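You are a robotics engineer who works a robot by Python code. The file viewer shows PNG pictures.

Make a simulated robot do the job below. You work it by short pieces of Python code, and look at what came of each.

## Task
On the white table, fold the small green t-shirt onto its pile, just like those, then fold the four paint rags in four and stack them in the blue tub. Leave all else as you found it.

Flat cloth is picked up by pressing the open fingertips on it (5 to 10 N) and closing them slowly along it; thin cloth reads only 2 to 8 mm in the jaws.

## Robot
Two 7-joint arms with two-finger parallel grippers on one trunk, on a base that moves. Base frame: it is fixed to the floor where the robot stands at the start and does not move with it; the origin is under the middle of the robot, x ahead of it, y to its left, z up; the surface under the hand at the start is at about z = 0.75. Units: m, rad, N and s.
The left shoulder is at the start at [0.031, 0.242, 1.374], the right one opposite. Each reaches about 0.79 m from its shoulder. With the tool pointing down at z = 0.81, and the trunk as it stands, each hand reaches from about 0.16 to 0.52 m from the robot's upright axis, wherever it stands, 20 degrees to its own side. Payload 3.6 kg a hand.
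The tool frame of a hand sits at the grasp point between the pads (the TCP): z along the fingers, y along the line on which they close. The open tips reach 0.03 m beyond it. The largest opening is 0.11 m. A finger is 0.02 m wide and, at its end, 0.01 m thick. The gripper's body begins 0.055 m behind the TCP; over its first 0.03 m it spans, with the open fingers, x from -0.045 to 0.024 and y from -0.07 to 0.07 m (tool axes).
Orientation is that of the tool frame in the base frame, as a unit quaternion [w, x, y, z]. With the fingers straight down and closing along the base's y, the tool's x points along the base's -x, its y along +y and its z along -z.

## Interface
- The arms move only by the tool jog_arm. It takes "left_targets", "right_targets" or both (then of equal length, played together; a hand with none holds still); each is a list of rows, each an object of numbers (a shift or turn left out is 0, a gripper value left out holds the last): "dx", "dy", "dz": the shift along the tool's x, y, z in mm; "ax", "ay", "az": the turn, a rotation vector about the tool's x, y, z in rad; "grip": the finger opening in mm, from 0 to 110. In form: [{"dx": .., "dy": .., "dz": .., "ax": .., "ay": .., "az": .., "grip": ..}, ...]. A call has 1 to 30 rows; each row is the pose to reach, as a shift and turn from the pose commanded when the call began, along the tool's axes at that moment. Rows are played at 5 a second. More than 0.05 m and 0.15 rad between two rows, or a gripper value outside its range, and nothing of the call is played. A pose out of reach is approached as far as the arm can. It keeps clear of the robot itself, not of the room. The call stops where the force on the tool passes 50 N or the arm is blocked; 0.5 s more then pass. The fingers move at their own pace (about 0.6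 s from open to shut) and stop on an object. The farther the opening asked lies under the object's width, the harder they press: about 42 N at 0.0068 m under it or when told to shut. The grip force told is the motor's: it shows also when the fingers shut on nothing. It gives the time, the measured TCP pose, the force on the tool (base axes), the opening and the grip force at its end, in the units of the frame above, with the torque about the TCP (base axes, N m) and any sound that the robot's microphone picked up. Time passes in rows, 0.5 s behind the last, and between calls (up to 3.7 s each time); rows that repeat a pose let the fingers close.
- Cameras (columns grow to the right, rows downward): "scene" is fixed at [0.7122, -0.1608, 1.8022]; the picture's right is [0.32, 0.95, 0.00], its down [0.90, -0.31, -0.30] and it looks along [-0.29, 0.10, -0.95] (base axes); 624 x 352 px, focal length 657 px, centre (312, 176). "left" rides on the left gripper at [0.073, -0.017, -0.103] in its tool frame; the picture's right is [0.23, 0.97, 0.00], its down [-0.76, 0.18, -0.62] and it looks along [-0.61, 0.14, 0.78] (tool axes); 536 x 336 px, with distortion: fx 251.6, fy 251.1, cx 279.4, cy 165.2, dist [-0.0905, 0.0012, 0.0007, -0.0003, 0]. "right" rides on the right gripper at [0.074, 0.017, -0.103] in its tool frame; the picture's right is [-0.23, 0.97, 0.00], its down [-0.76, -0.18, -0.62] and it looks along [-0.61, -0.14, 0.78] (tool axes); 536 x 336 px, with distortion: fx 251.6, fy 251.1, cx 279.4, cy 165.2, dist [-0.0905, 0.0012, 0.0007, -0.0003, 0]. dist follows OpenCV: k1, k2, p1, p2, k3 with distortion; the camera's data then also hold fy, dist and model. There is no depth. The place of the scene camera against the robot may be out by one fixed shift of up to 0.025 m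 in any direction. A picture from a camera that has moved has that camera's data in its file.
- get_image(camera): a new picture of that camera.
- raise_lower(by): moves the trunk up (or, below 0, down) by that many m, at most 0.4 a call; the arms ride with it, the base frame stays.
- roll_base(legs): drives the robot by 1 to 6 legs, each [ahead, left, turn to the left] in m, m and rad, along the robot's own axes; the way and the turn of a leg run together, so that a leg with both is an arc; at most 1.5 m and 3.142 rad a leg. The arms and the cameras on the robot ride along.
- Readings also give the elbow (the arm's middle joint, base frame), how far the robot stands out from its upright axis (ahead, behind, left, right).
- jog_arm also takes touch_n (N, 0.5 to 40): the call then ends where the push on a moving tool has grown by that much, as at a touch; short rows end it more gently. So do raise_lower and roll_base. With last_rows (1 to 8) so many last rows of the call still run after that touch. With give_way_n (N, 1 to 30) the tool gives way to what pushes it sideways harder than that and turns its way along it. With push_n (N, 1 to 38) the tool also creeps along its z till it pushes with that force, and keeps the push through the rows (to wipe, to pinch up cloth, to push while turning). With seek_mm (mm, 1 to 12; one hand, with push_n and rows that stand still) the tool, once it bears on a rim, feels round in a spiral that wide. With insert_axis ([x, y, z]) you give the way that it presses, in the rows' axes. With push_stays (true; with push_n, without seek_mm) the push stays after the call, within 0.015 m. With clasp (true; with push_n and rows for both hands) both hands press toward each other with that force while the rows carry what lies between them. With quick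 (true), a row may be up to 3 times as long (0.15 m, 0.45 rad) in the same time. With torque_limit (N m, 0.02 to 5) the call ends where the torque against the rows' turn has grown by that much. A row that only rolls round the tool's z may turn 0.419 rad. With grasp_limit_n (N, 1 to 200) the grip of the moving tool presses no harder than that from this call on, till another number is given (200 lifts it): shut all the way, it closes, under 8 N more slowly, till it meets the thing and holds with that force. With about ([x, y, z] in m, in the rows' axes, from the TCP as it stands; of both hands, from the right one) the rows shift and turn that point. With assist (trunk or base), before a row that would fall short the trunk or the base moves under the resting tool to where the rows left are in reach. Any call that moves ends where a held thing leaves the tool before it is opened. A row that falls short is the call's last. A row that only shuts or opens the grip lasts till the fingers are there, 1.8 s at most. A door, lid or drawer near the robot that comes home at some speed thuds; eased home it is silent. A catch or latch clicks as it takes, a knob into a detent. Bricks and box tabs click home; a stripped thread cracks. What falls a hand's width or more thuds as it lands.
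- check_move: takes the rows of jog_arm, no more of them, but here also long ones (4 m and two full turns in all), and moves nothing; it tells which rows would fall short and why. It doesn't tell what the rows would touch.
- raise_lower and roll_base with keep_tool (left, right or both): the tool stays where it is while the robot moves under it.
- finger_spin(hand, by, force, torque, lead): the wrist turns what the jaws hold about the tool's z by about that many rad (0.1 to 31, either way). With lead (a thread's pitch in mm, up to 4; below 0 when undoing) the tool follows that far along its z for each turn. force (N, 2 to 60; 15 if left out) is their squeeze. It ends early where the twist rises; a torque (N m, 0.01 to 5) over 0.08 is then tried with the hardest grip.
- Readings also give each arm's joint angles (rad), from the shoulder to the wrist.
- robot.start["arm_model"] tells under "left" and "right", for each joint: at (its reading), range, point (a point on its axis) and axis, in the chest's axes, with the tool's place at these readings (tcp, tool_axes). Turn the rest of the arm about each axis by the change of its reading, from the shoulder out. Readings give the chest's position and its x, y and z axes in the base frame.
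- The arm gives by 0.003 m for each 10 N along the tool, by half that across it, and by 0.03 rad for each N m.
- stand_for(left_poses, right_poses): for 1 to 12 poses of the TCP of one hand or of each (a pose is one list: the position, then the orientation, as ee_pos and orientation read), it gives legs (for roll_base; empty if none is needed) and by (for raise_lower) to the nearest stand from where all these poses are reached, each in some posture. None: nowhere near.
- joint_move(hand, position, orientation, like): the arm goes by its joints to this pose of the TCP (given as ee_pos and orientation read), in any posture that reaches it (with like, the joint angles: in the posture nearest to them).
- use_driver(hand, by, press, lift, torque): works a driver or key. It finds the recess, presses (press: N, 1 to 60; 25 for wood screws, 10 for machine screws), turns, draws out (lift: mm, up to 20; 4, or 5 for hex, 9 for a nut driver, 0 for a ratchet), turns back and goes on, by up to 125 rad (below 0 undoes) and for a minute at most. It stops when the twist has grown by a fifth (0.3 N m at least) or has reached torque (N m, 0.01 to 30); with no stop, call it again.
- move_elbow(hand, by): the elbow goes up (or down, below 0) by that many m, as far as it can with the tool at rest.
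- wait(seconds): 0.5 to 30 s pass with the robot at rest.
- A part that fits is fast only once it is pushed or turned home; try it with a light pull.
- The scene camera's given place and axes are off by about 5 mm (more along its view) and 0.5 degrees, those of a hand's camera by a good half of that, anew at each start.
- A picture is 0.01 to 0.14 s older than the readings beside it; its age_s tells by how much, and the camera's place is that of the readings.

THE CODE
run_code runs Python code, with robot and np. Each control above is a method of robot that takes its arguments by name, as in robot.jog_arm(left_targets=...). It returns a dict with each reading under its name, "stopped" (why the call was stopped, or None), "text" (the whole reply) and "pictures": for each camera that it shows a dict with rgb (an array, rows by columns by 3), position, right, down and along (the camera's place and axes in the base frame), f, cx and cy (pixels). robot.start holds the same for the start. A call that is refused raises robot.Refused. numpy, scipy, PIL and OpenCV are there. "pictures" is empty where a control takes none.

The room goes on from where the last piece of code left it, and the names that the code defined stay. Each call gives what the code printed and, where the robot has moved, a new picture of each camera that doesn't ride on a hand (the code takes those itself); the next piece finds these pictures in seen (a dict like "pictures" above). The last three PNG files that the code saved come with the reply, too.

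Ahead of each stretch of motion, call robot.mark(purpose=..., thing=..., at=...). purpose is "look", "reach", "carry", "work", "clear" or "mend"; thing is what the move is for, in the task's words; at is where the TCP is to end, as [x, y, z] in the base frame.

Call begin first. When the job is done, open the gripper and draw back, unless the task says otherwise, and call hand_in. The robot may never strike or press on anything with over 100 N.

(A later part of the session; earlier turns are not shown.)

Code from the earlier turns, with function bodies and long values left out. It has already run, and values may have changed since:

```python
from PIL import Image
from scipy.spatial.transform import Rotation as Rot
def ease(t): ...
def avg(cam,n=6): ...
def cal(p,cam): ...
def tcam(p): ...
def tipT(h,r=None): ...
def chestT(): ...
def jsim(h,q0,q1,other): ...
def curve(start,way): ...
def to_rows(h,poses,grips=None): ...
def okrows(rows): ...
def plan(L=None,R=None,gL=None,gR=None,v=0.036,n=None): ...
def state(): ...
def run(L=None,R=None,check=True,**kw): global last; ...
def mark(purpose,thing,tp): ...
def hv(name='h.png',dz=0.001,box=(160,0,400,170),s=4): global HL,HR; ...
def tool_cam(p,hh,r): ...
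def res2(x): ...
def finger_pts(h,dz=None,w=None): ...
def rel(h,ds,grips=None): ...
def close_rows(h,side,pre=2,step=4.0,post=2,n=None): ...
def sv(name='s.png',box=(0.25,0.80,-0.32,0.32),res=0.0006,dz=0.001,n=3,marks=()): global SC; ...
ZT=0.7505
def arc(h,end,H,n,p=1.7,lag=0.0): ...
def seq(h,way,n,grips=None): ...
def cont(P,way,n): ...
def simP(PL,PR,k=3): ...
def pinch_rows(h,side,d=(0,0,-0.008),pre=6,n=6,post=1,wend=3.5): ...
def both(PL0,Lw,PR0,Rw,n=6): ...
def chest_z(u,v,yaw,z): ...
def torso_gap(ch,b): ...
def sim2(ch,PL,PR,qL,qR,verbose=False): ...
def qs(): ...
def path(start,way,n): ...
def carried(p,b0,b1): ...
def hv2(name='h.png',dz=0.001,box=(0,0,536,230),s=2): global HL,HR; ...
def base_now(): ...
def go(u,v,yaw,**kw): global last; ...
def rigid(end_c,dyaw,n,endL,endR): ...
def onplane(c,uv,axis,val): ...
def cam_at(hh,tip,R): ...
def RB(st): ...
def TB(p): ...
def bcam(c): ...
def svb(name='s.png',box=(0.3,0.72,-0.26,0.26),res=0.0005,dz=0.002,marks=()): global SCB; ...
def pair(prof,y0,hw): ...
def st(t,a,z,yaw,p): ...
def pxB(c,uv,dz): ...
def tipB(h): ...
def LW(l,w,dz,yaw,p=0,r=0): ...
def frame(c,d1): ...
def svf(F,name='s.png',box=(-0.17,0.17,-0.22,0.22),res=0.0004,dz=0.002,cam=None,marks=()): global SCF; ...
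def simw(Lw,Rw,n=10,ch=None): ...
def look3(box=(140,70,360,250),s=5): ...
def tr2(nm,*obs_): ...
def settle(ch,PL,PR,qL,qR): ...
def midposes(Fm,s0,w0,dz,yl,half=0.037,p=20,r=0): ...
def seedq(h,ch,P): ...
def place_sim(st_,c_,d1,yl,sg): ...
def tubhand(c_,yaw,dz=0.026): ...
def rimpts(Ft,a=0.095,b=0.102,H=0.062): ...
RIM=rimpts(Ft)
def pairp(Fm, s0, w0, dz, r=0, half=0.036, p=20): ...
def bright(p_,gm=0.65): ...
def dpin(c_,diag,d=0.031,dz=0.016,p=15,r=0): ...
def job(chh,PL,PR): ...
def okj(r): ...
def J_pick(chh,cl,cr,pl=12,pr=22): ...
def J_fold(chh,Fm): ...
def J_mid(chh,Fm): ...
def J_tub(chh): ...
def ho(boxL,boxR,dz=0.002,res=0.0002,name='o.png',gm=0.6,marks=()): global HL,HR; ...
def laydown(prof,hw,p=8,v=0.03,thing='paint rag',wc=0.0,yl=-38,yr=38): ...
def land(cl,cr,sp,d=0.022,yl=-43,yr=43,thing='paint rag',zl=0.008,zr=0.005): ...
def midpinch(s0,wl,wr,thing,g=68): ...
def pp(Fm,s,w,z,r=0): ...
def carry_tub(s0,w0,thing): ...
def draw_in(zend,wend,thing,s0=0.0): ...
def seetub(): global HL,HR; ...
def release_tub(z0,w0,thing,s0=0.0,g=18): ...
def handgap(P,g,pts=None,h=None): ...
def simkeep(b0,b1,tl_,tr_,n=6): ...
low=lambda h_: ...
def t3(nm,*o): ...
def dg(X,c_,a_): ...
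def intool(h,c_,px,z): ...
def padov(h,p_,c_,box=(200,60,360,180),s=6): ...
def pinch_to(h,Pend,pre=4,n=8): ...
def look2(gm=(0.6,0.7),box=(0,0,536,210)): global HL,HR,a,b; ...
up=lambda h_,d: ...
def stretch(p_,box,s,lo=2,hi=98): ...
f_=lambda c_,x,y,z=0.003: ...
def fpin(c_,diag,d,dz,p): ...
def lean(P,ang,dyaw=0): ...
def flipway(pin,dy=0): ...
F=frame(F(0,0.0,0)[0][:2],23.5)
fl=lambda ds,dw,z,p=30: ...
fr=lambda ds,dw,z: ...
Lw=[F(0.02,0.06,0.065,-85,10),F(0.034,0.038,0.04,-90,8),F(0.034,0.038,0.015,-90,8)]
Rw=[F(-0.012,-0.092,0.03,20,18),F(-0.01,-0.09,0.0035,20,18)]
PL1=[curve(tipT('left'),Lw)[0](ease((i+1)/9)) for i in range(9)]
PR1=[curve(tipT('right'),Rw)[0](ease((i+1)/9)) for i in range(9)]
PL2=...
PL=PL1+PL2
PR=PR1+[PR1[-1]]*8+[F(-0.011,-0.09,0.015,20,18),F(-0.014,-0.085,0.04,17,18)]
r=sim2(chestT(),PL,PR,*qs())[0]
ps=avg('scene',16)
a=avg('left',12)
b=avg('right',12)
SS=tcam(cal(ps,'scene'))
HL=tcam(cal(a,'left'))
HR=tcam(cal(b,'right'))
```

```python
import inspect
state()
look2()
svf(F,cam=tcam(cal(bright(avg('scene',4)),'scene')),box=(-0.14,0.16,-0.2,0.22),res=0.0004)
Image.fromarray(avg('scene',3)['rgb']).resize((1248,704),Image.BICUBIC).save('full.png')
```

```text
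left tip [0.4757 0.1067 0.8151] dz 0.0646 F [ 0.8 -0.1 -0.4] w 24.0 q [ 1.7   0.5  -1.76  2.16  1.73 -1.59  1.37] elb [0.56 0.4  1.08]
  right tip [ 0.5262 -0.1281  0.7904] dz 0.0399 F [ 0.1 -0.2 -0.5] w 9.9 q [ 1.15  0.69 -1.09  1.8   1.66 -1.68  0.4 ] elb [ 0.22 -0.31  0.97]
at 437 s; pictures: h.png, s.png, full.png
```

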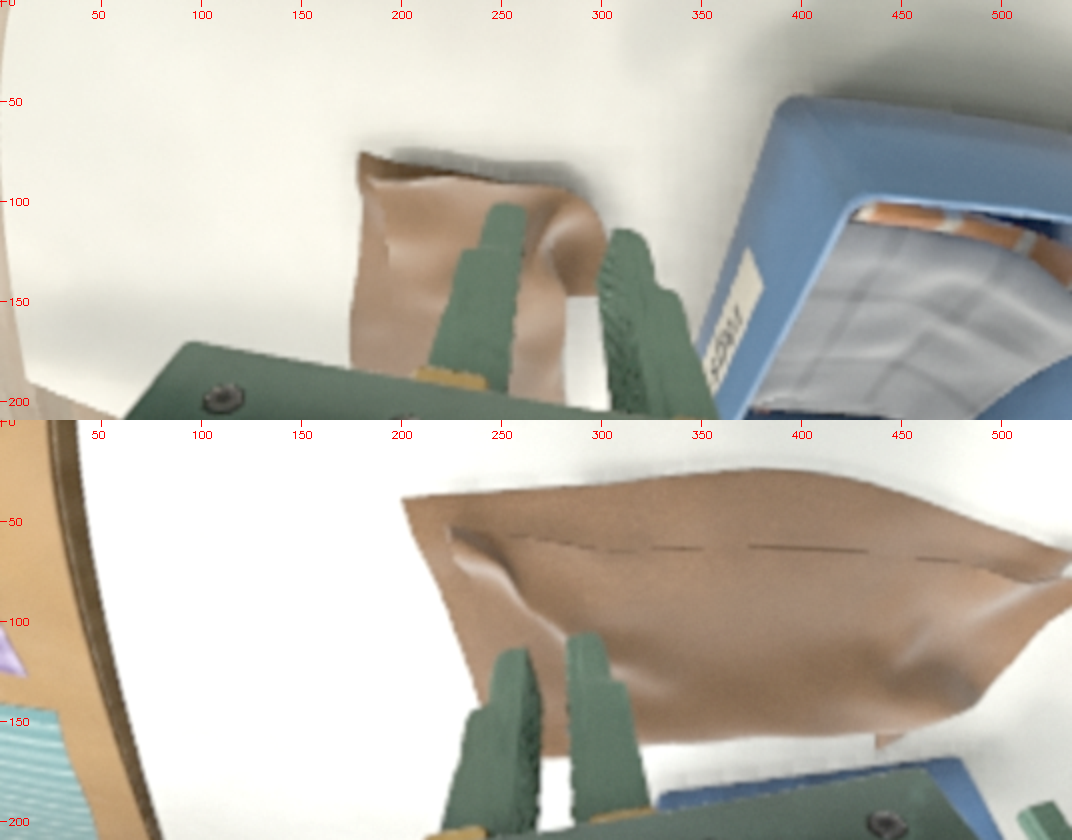

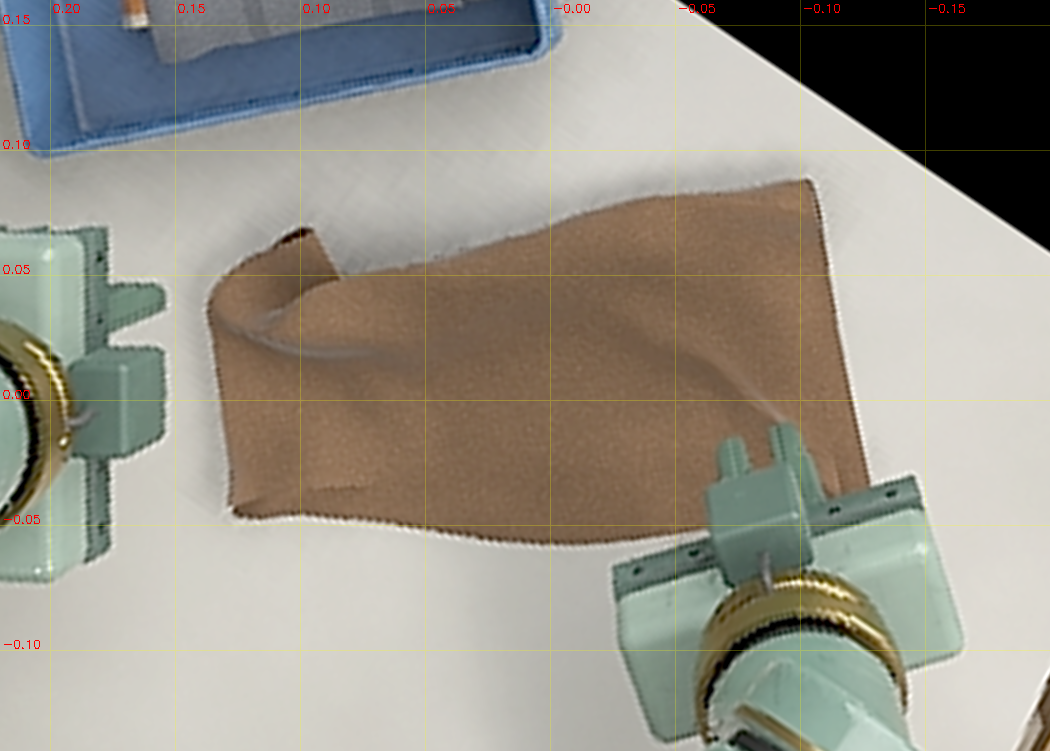

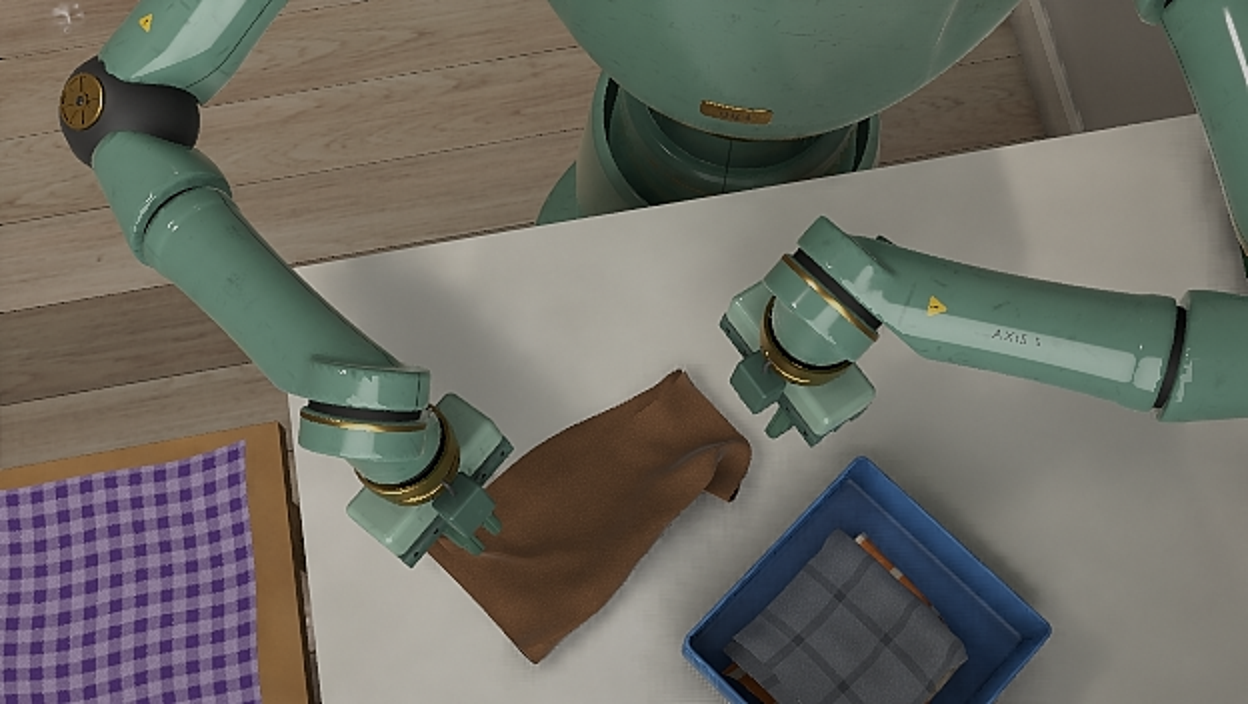

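```python
hl=F(0.054,0.106,0.034,-143,5);hr=F(-0.012,-0.088,0.016,17,18)
print(simw([F(0.046,0.125,0.058,-118,7),hl],[hr],10))
print([handgap(p_,34,h='left') for p_ in (hl,F(0.054,0.106,0.0,-143,5),F(0.07,0.135,0.012,-95,8),F(0.07,0.135,0.002,-90,8))])
print(simw([hl,F(0.054,0.106,0.0,-143,5),F(0.07,0.135,0.012,-95,8)],[hr],10))
for p in [(282,147),(297,147),(300,120),(285,95),(180,76)]: print(p,f_(HL,*p,0.003),f_(HL,*p,0.010))
c=tcam(cal(bright(avg('scene',6)),'scene'))
svf(F,cam=c,box=(-0.0,0.10,0.03,0.16),res=0.00015,dz=0.005)
Image.fromarray(stretch(bright(avg('left',6)),(220,70,330,170),8)).save('a.png')
```

```text
({'e': 0.0, 'gap': 0.125, 'vmax': 0.461, 'tg': 0.139, 'zmin': 0.901, 'lim': 0.374, 'umax': 0.624}, [0.239, 0.235, 0.231, 0.227, 0.223, 0.218, 0.214, 0.211, 0.208, 0.206])
[0.039, 0.021, -0.001, -0.001]
({'e': 0.0, 'gap': 0.123, 'vmax': 0.476, 'tg': 0.149, 'zmin': 0.901, 'lim': 0.417, 'umax': 0.624}, [0.233, 0.222, 0.213, 0.206, 0.204, 0.206, 0.211, 0.22, 0.229, 0.238])
(282, 147) [0.0509 0.0784] [0.0496 0.0846]
(297, 147) [0.065  0.0821] [0.0631 0.0882]
(300, 120) [0.0586 0.1138] [0.057  0.1187]
(285, 95) [0.0397 0.1347] [0.0388 0.1388]
(180, 76) [-0.0448  0.1318] [-0.0424  0.1359]
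at 437 s; pictures: s.png, a.png
```

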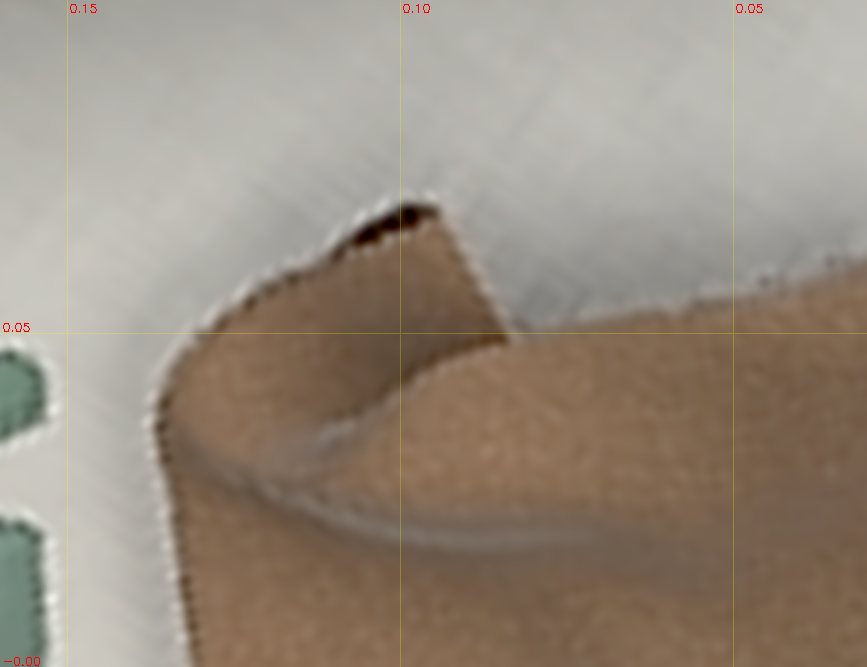

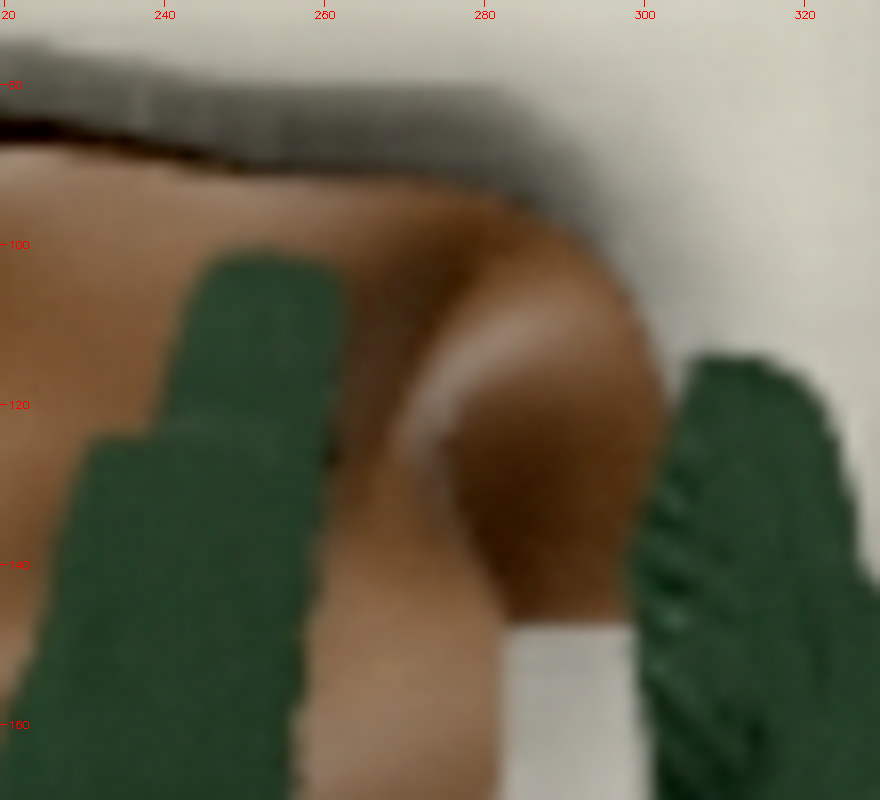

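```python
RF=np.array([F.inv(p) for p in RIM]);m=(RF[:,0]<0.15)
print(RF[m][::max(1,m.sum()//12)].round(3), RIM[:,2].max()-ZT)
def lean(P,ds,dw):
    # lean the hand body toward (ds,dw) degrees in F
    Rf=Rot.from_euler('z',F.d1,degrees=True)
    return (P[0],Rf*Rot.from_rotvec(np.radians([-dw,ds,0]))*Rf.inv()*P[1])
for ls in (0,-8,-14):
    ps=[lean(F(0.056,0.103,0.0,-150,0),ls,3),lean(F(0.062,0.118,0.014,-125,0),ls,3),lean(F(0.068,0.131,0.003,-100,0),ls,3)]
    print(ls,[handgap(p_,g,h='left') for p_,g in zip(ps,(34,6,18))],(ps[0][1].apply([0,0,-1])[:2]@F.e1).round(2),simw(ps,[hr],10)[0])
```

```text
[[ 0.148 -0.01 ]
 [ 0.142  0.02 ]
 [ 0.132  0.065]
 [ 0.119  0.13 ]
 [ 0.148 -0.01 ]
 [ 0.142  0.02 ]
 [ 0.132  0.065]
 [ 0.119  0.13 ]
 [ 0.148 -0.01 ]
 [ 0.142  0.02 ]
 [ 0.132  0.065]
 [ 0.119  0.13 ]] 0.062000000000000055
0 [0.031, 0.028, 0.011] 0.0 {'e': 0.0, 'gap': 0.119, 'vmax': 0.454, 'tg': 0.15, 'zmin': 0.901, 'lim': 0.433, 'umax': 0.622}
-8 [0.045, 0.036, 0.019] -0.14 {'e': 0.0, 'gap': 0.108, 'vmax': 0.447, 'tg': 0.147, 'zmin': 0.901, 'lim': 0.44, 'umax': 0.623}
-14 [0.049, 0.039, 0.024] -0.24 {'e': 0.0, 'gap': 0.101, 'vmax': 0.443, 'tg': 0.145, 'zmin': 0.901, 'lim': 0.445, 'umax': 0.624}
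at 437 s; pictures: none, as the robot has not moved
```

```python
hl=lean(F(0.056,0.103,0.036,-150,0),-5,2);hr=F(-0.012,-0.088,0.016,17,18)
mark('mend','brown paint rag',hl)
run(*plan([F(0.046,0.125,0.058,-118,5),hl],[hr],gL=34,v=0.03))
a=bright(avg('left',6));HL=tcam(cal(a,'left'))
Image.fromarray(padov('left',a,HL,box=(190,40,370,190),s=6)).save('a.png')
ho((0.50,0.58,0.02,0.12),None,dz=0.005,res=0.00012,marks=[F(0.067,0.094,0)[0],F(0.049,0.084,0)[0],hl[0]])
```

```text
t=439.9 stop None []
  left tip [0.5156 0.0714 0.7863] dz 0.0358 F [ 0.1 -0.3 -0.4] w 34.2 q [ 1.6   0.33 -1.71  1.84  1.8  -1.76  0.24] elb [0.56 0.35 1.05]
  right tip [ 0.529  -0.1305  0.7665] dz 0.0160 F [-0.1 -0.2 -0.1] w 9.9 q [ 1.11  0.68 -1.09  1.75  1.6  -1.62  0.34] elb [ 0.22 -0.31  0.96]
at 440 s; pictures: scene, a.png, o.png
```

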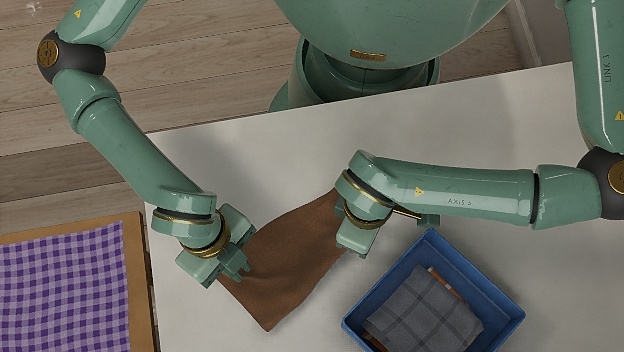

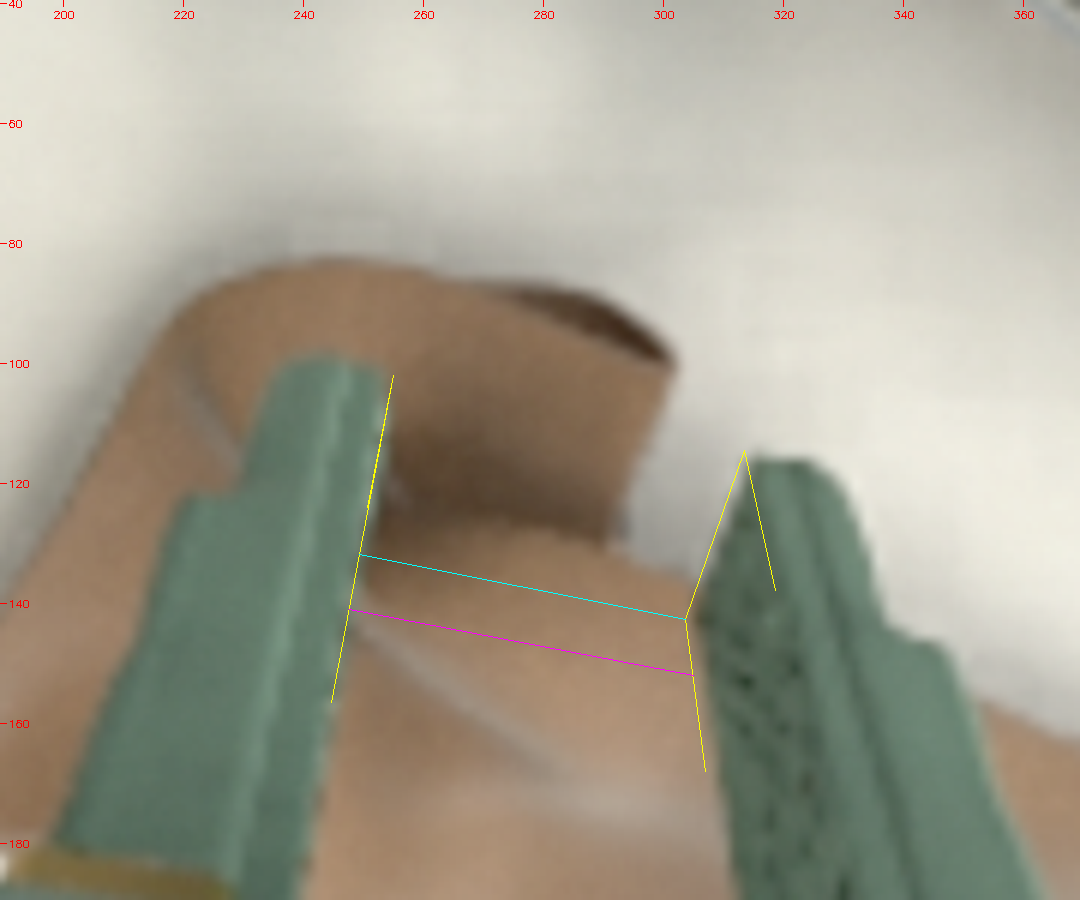

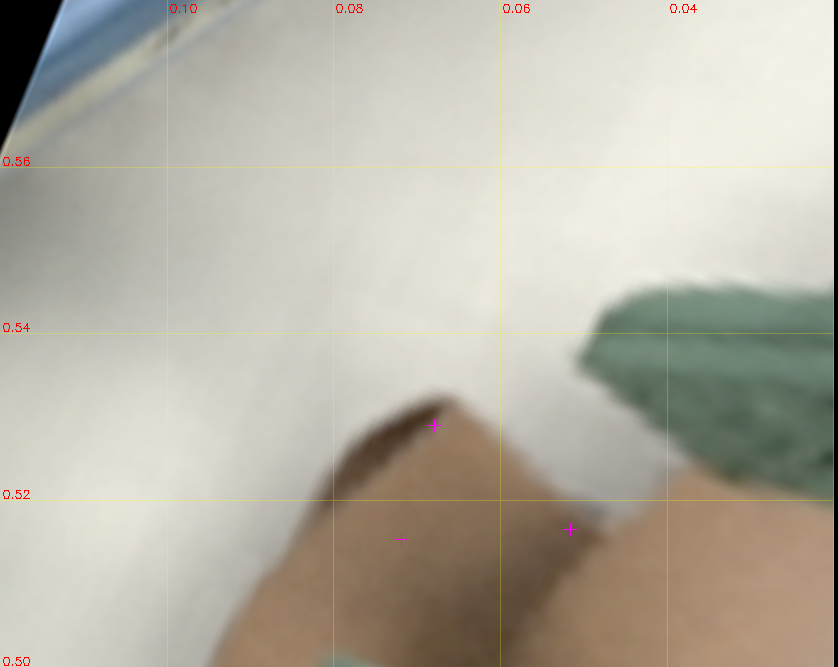

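```python
state()
t,R=tipT('left');tr_,Rr_=tipT('right')
if abs(t[2]-ZT-0.036)<0.003:
    Pend=(np.r_[t[:2]+0.003*np.array([0.804,-0.595])+0.002*np.array([-0.595,-0.804]),ZT+0.005],R)
    Pan=(np.r_[tr_[:2],ZT+0.006],Rr_)
    mark('mend','brown paint rag',Pend)
    run(to_rows('left',path((t,R),[Pend],3)),to_rows('right',path((tr_,Rr_),[Pan],3)))
    a=bright(avg('left',6));HL=tcam(cal(a,'left'))
    Image.fromarray(padov('left',a,HL,box=(190,40,370,190),s=6)).save('a.png')
```

```text
left tip [0.5156 0.0714 0.7863] dz 0.0358 F [ 0.1 -0.3 -0.4] w 34.2 q [ 1.6   0.33 -1.71  1.84  1.8  -1.76  0.24] elb [0.56 0.35 1.05]
  right tip [ 0.529  -0.1305  0.7665] dz 0.0160 F [-0.1 -0.2 -0.1] w 9.9 q [ 1.11  0.68 -1.09  1.75  1.6  -1.62  0.34] elb [ 0.22 -0.31  0.96]
t=440.9 stop None []
  left tip [0.5162 0.0685 0.7556] dz 0.0051 F [0.2 0.  1.3] w 34.2 q [ 1.54  0.31 -1.73  1.78  1.72 -1.72  0.2 ] elb [0.55 0.34 1.03]
  right tip [ 0.5294 -0.1307  0.7565] dz 0.0060 F [-0.1 -0.1 -0.1] w 9.9 q [ 1.09  0.67 -1.09  1.73  1.57 -1.6   0.32] elb [ 0.22 -0.3   0.96]
at 441 s; pictures: scene, a.png
```

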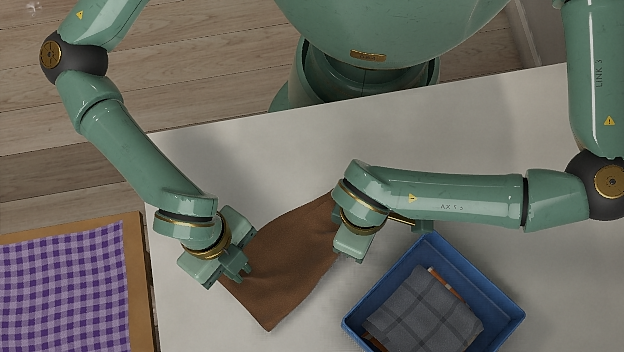

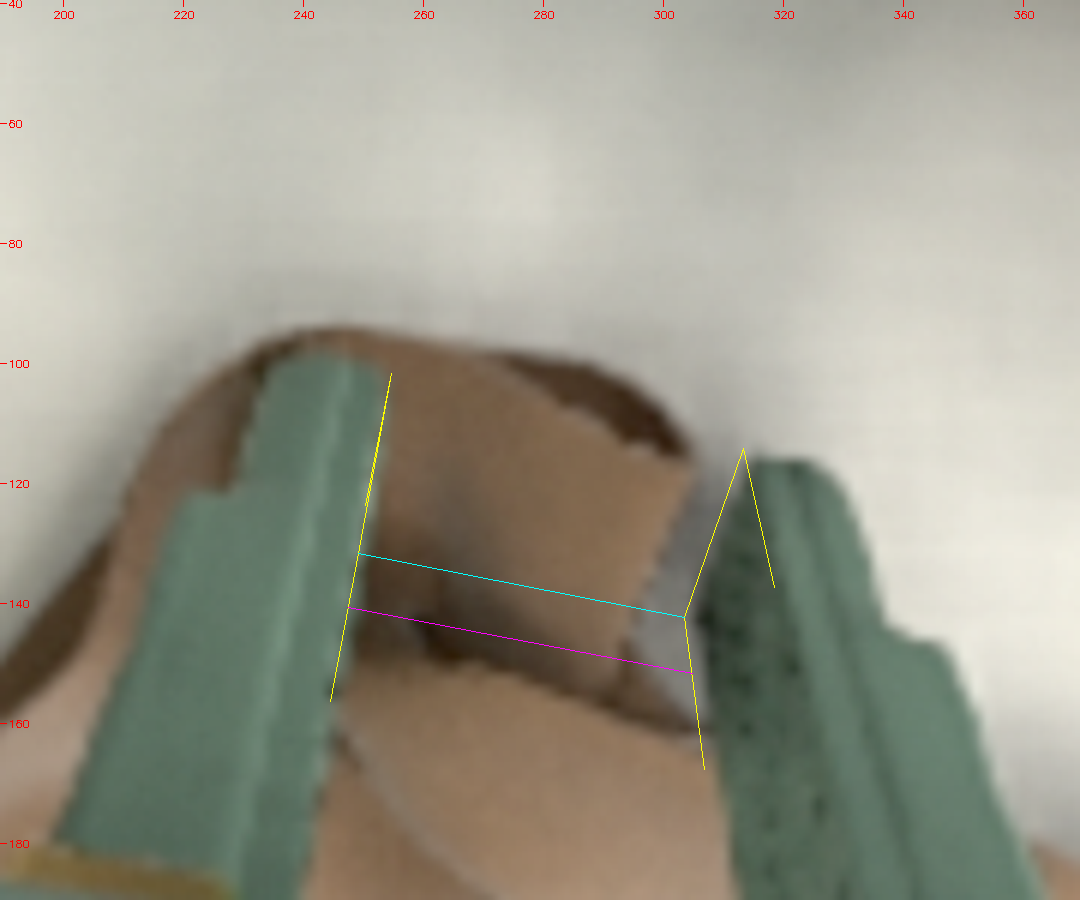

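```python
Lr=pinch_rows('left',0,(0,0,-0.002),pre=3,n=7)
tr_,Rr_=tipT('right');Rr=to_rows('right',[(tr_+[0,0,-0.002],Rr_)]*len(Lr))
run(Lr,Rr,push_n=5)
hv2(dz=None,box=(100,0,450,190),s=3)
```

```text
t=443.6 stop None []
  left tip [0.5157 0.0677 0.754 ] dz 0.0035 F [0.7 1.  5.6] w 9.0 q [ 1.53  0.31 -1.73  1.78  1.71 -1.71  0.19] elb [0.55 0.35 1.03]
  right tip [ 0.5304 -0.129   0.7538] dz 0.0033 F [-0.  -1.1  4.1] w 9.9 q [ 1.09  0.66 -1.09  1.72  1.56 -1.6   0.31] elb [ 0.22 -0.3   0.96]
at 444 s; pictures: scene, h.png
```

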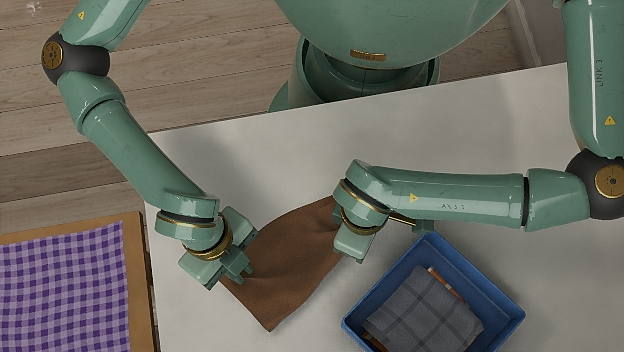

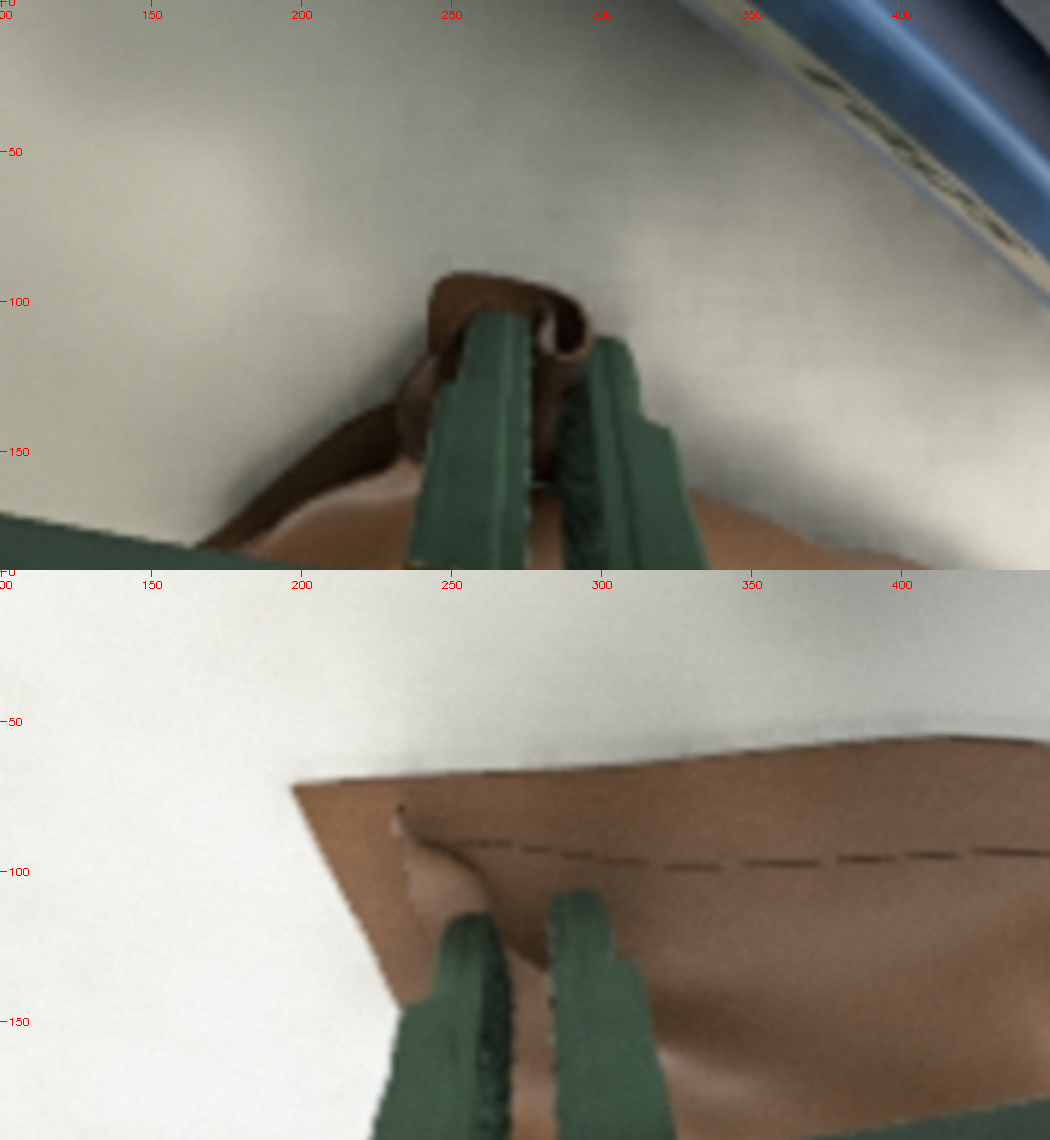

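```python
print(F.inv(tipT('left')[0]),F.inv(tipT('right')[0]))
Lw=[lean(F(0.058,0.108,0.013,-138,0),-5,2),lean(F(0.063,0.124,0.014,-112,0),-6,2),lean(F(0.063,0.129,0.009,-98,0),-6,2)]
print(simw(Lw,None,8)[0],[handgap(p_,10,h='left') for p_ in Lw])
mark('mend','brown paint rag',Lw[-1])
run(*plan(Lw,None,v=0.03))
hv2(dz=None,box=(60,0,480,200),s=2)
svf(F,cam=tcam(cal(bright(avg('scene',4)),'scene')),box=(-0.10,0.13,-0.17,0.19),res=0.00035)
```

```text
[0.05479378 0.09909635] [-0.01016458 -0.08716817]
{'e': 0.0, 'gap': 0.112, 'vmax': 0.444, 'tg': 0.157, 'zmin': 0.896, 'lim': 0.61, 'umax': 0.617} [0.042, 0.028, 0.026]
t=446.0 stop None []
  left tip [0.5115 0.0988 0.7572] dz 0.0067 F [ 0.5  0.2 -0.5] w 8.3 q [ 1.59  0.38 -1.81  1.9   1.7  -1.67  1.15] elb [0.56 0.37 1.05]
  right tip [ 0.5303 -0.1291  0.7537] dz 0.0032 F [ 0.2 -0.9  5.1] w 9.9 q [ 1.09  0.66 -1.09  1.73  1.56 -1.59  0.31] elb [ 0.22 -0.3   0.96]
at 446 s; pictures: scene, h.png, s.png
```

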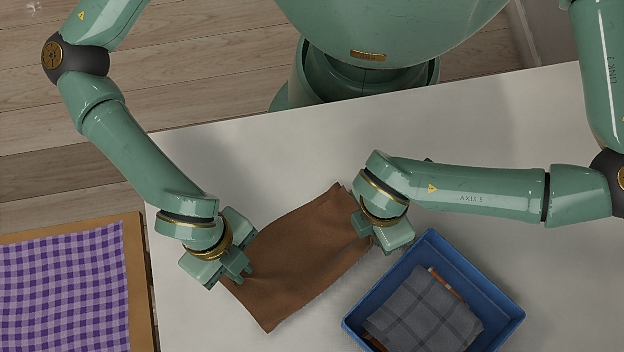

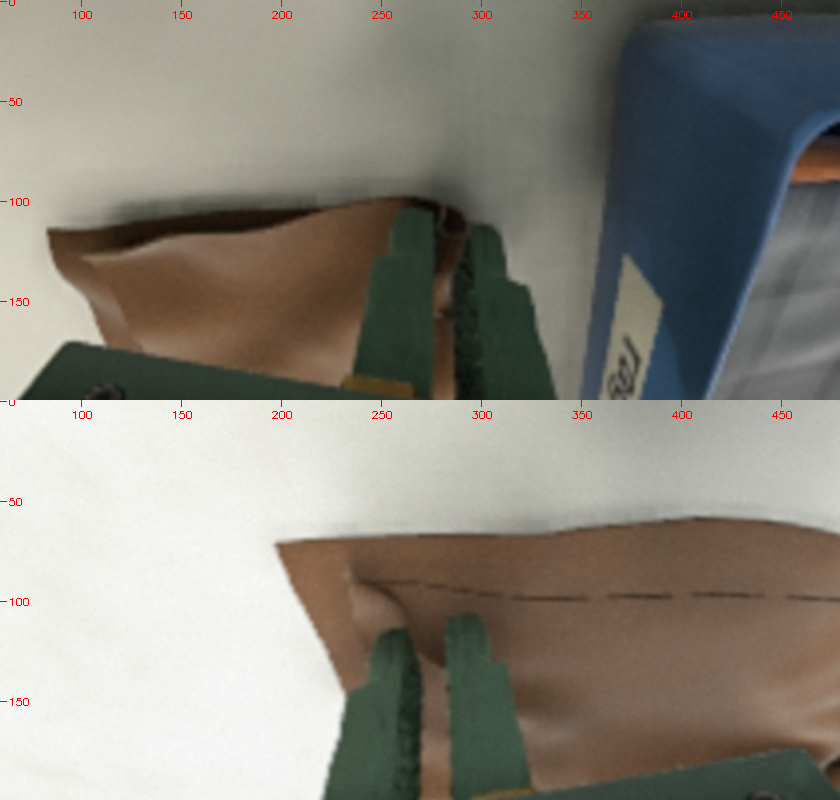

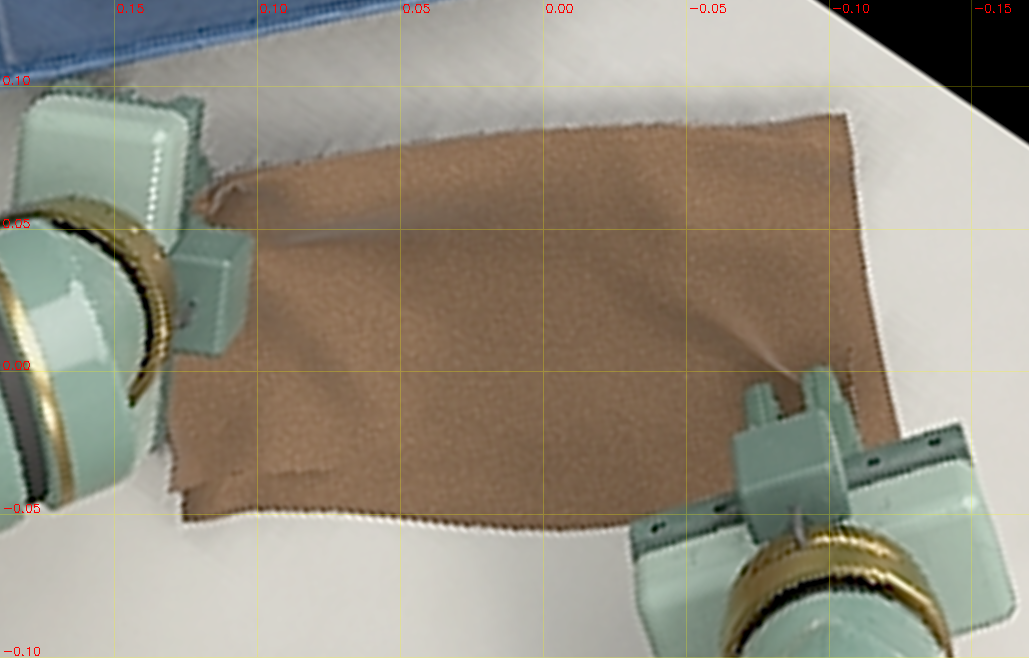

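```python
PL=[lean(F(s,w,z,y,0),-6,2) for s,w,z,y in((0.065,0.129,0.008,-98),(0.069,0.129,0.008,-98),(0.071,0.130,0.012,-98),(0.070,0.132,0.03,-96),(0.066,0.128,0.058,-88),(0.066,0.115,0.075,-72))]
GL=[14,22,26,26,28,34]
print([handgap(p_,g,h='left') for p_,g in zip(PL,GL)])
tr_,Rr_=tipT('right')
PR=[(tr_+[0,0,-0.001],Rr_)]*3+[F(-0.010,-0.087,0.02,17,18),F(-0.016,-0.083,0.045,13,18),F(-0.024,-0.075,0.06,8,18)]
GR=[None]*3+[None,20,34]
PL2=PL[:5]+path(PL[4],[PL[5]],3);GL2=GL[:5]+[30,33,36];PR2=PR[:5]+path(PR[4],[PR[5]],3);GR2=GR[:5]+[25,30,36]
print(sim2(chestT(),PL2,PR2,*qs())[0],okrows(to_rows('left',PL2)),okrows(to_rows('right',PR2)))
mark('clear','brown paint rag',PL2[-1])
run(to_rows('left',PL2,GL2),to_rows('right',PR2,GR2))
look2()
svf(F,cam=tcam(cal(bright(avg('scene',4)),'scene')),box=(-0.10,0.13,-0.17,0.19),res=0.00035)
```

```text
[0.022, 0.014, 0.01, 0.016, 0.024, 0.029]
{'e': 0.0, 'gap': 0.098, 'vmax': 0.444, 'tg': 0.166, 'zmin': 0.895, 'lim': 0.554, 'umax': 0.624} True True
t=448.0 stop None []
  left tip [0.52   0.0872 0.8259] dz 0.0754 F [ 0.7  0.1 -0.6] w 36.2 q [ 1.78  0.37 -1.79  1.92  1.9  -1.69  1.6 ] elb [0.56 0.36 1.11]
  right tip [ 0.5129 -0.1237  0.8081] dz 0.0576 F [ 0.1 -0.3 -0.1] w 36.2 q [ 1.18  0.73 -1.11  1.91  1.64 -1.71  0.65] elb [ 0.22 -0.32  0.98]
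at 448 s; pictures: scene, h.png, s.png
```

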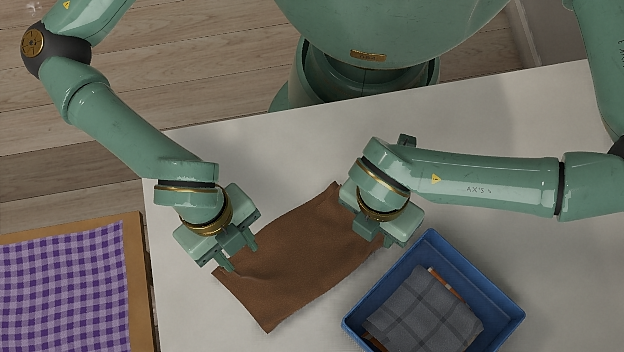

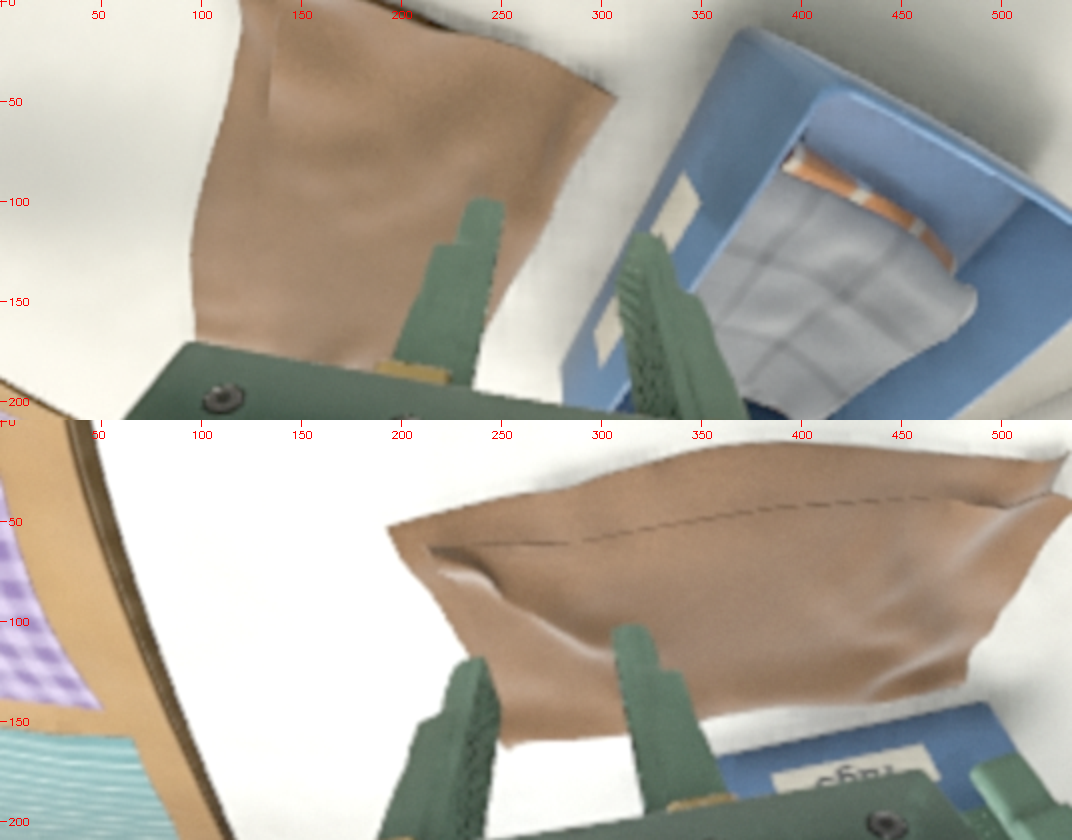

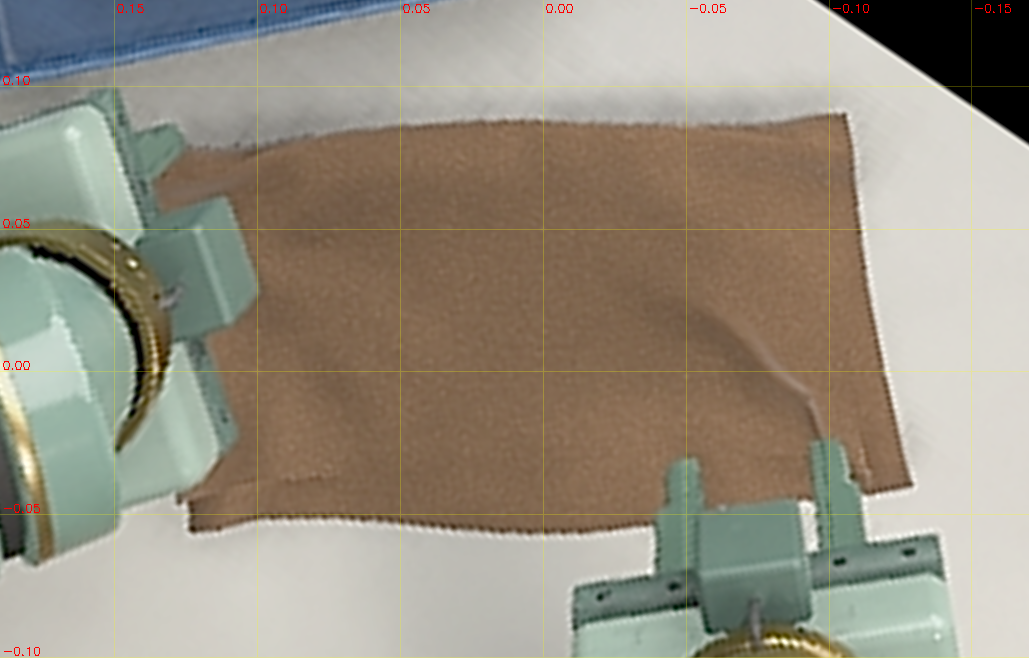

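```python
print('far-left',f_(HL,308,48,0.004))
for p in [(194,52),(214,63),(290,60),(330,52),(360,46),(400,42),(450,39),(380,11),(350,15),(532,17),(252,162),(482,131),(380,144)]: print(p,f_(HR,*p,0.003))
```

```text
far-left [0.0788 0.1465]
(194, 52) [-0.0468 -0.1254]
(214, 63) [-0.0365 -0.1147]
(290, 60) [-0.0315 -0.0619]
(330, 52) [-0.0346 -0.0337]
(360, 46) [-0.0371 -0.0128]
(400, 42) [-0.0379  0.0158]
(450, 39) [-0.0382  0.054 ]
(380, 11) [-0.0608 -0.0039]
(350, 15) [-0.0596 -0.0229]
(532, 17) [-0.057   0.1168]
(252, 162) [ 0.088  -0.1086]
(482, 131) [0.0764 0.149 ]
(380, 144) [0.0807 0.0307]
at 448 s; pictures: none, as the robot has not moved
```

```python
midpinch(0.018,0.016,0.003,'brown paint rag')
```

```text
{'e': 0.0, 'gap': 0.032, 'vmax': 0.444, 'tg': 0.136, 'zmin': 0.891, 'lim': 0.431, 'umax': 0.667}
t=451.8 stop None []
  left tip [ 0.5539 -0.0067  0.7745] dz 0.0240 F [ 0.9  0.2 -0.3] w 68.2 q [ 1.65  0.14 -1.8   1.18  2.27 -1.45  2.15] elb [0.55 0.29 1.06]
  right tip [ 0.4824 -0.0519  0.7716] dz 0.0211 F [-0.1 -0.4 -0.1] w 68.2 q [ 1.11  0.62 -1.24  2.05  1.43 -1.74  1.06] elb [ 0.23 -0.29  0.95]
t=460.8 stop None []
  left tip [ 0.5503 -0.0081  0.7543] dz 0.0038 F [-0.4  3.  12.5] w 7.0 q [ 1.6   0.12 -1.8   1.15  2.23 -1.42  2.12] elb [0.54 0.29 1.05]
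  right tip [ 0.4844 -0.0494  0.752 ] dz 0.0015 F [1.  1.  8.7] w 6.4 q [ 1.07  0.61 -1.25  2.01  1.35 -1.69  1.02] elb [ 0.23 -0.29  0.94]
at 461 s; pictures: scene, a.png, s.png, h.png
```

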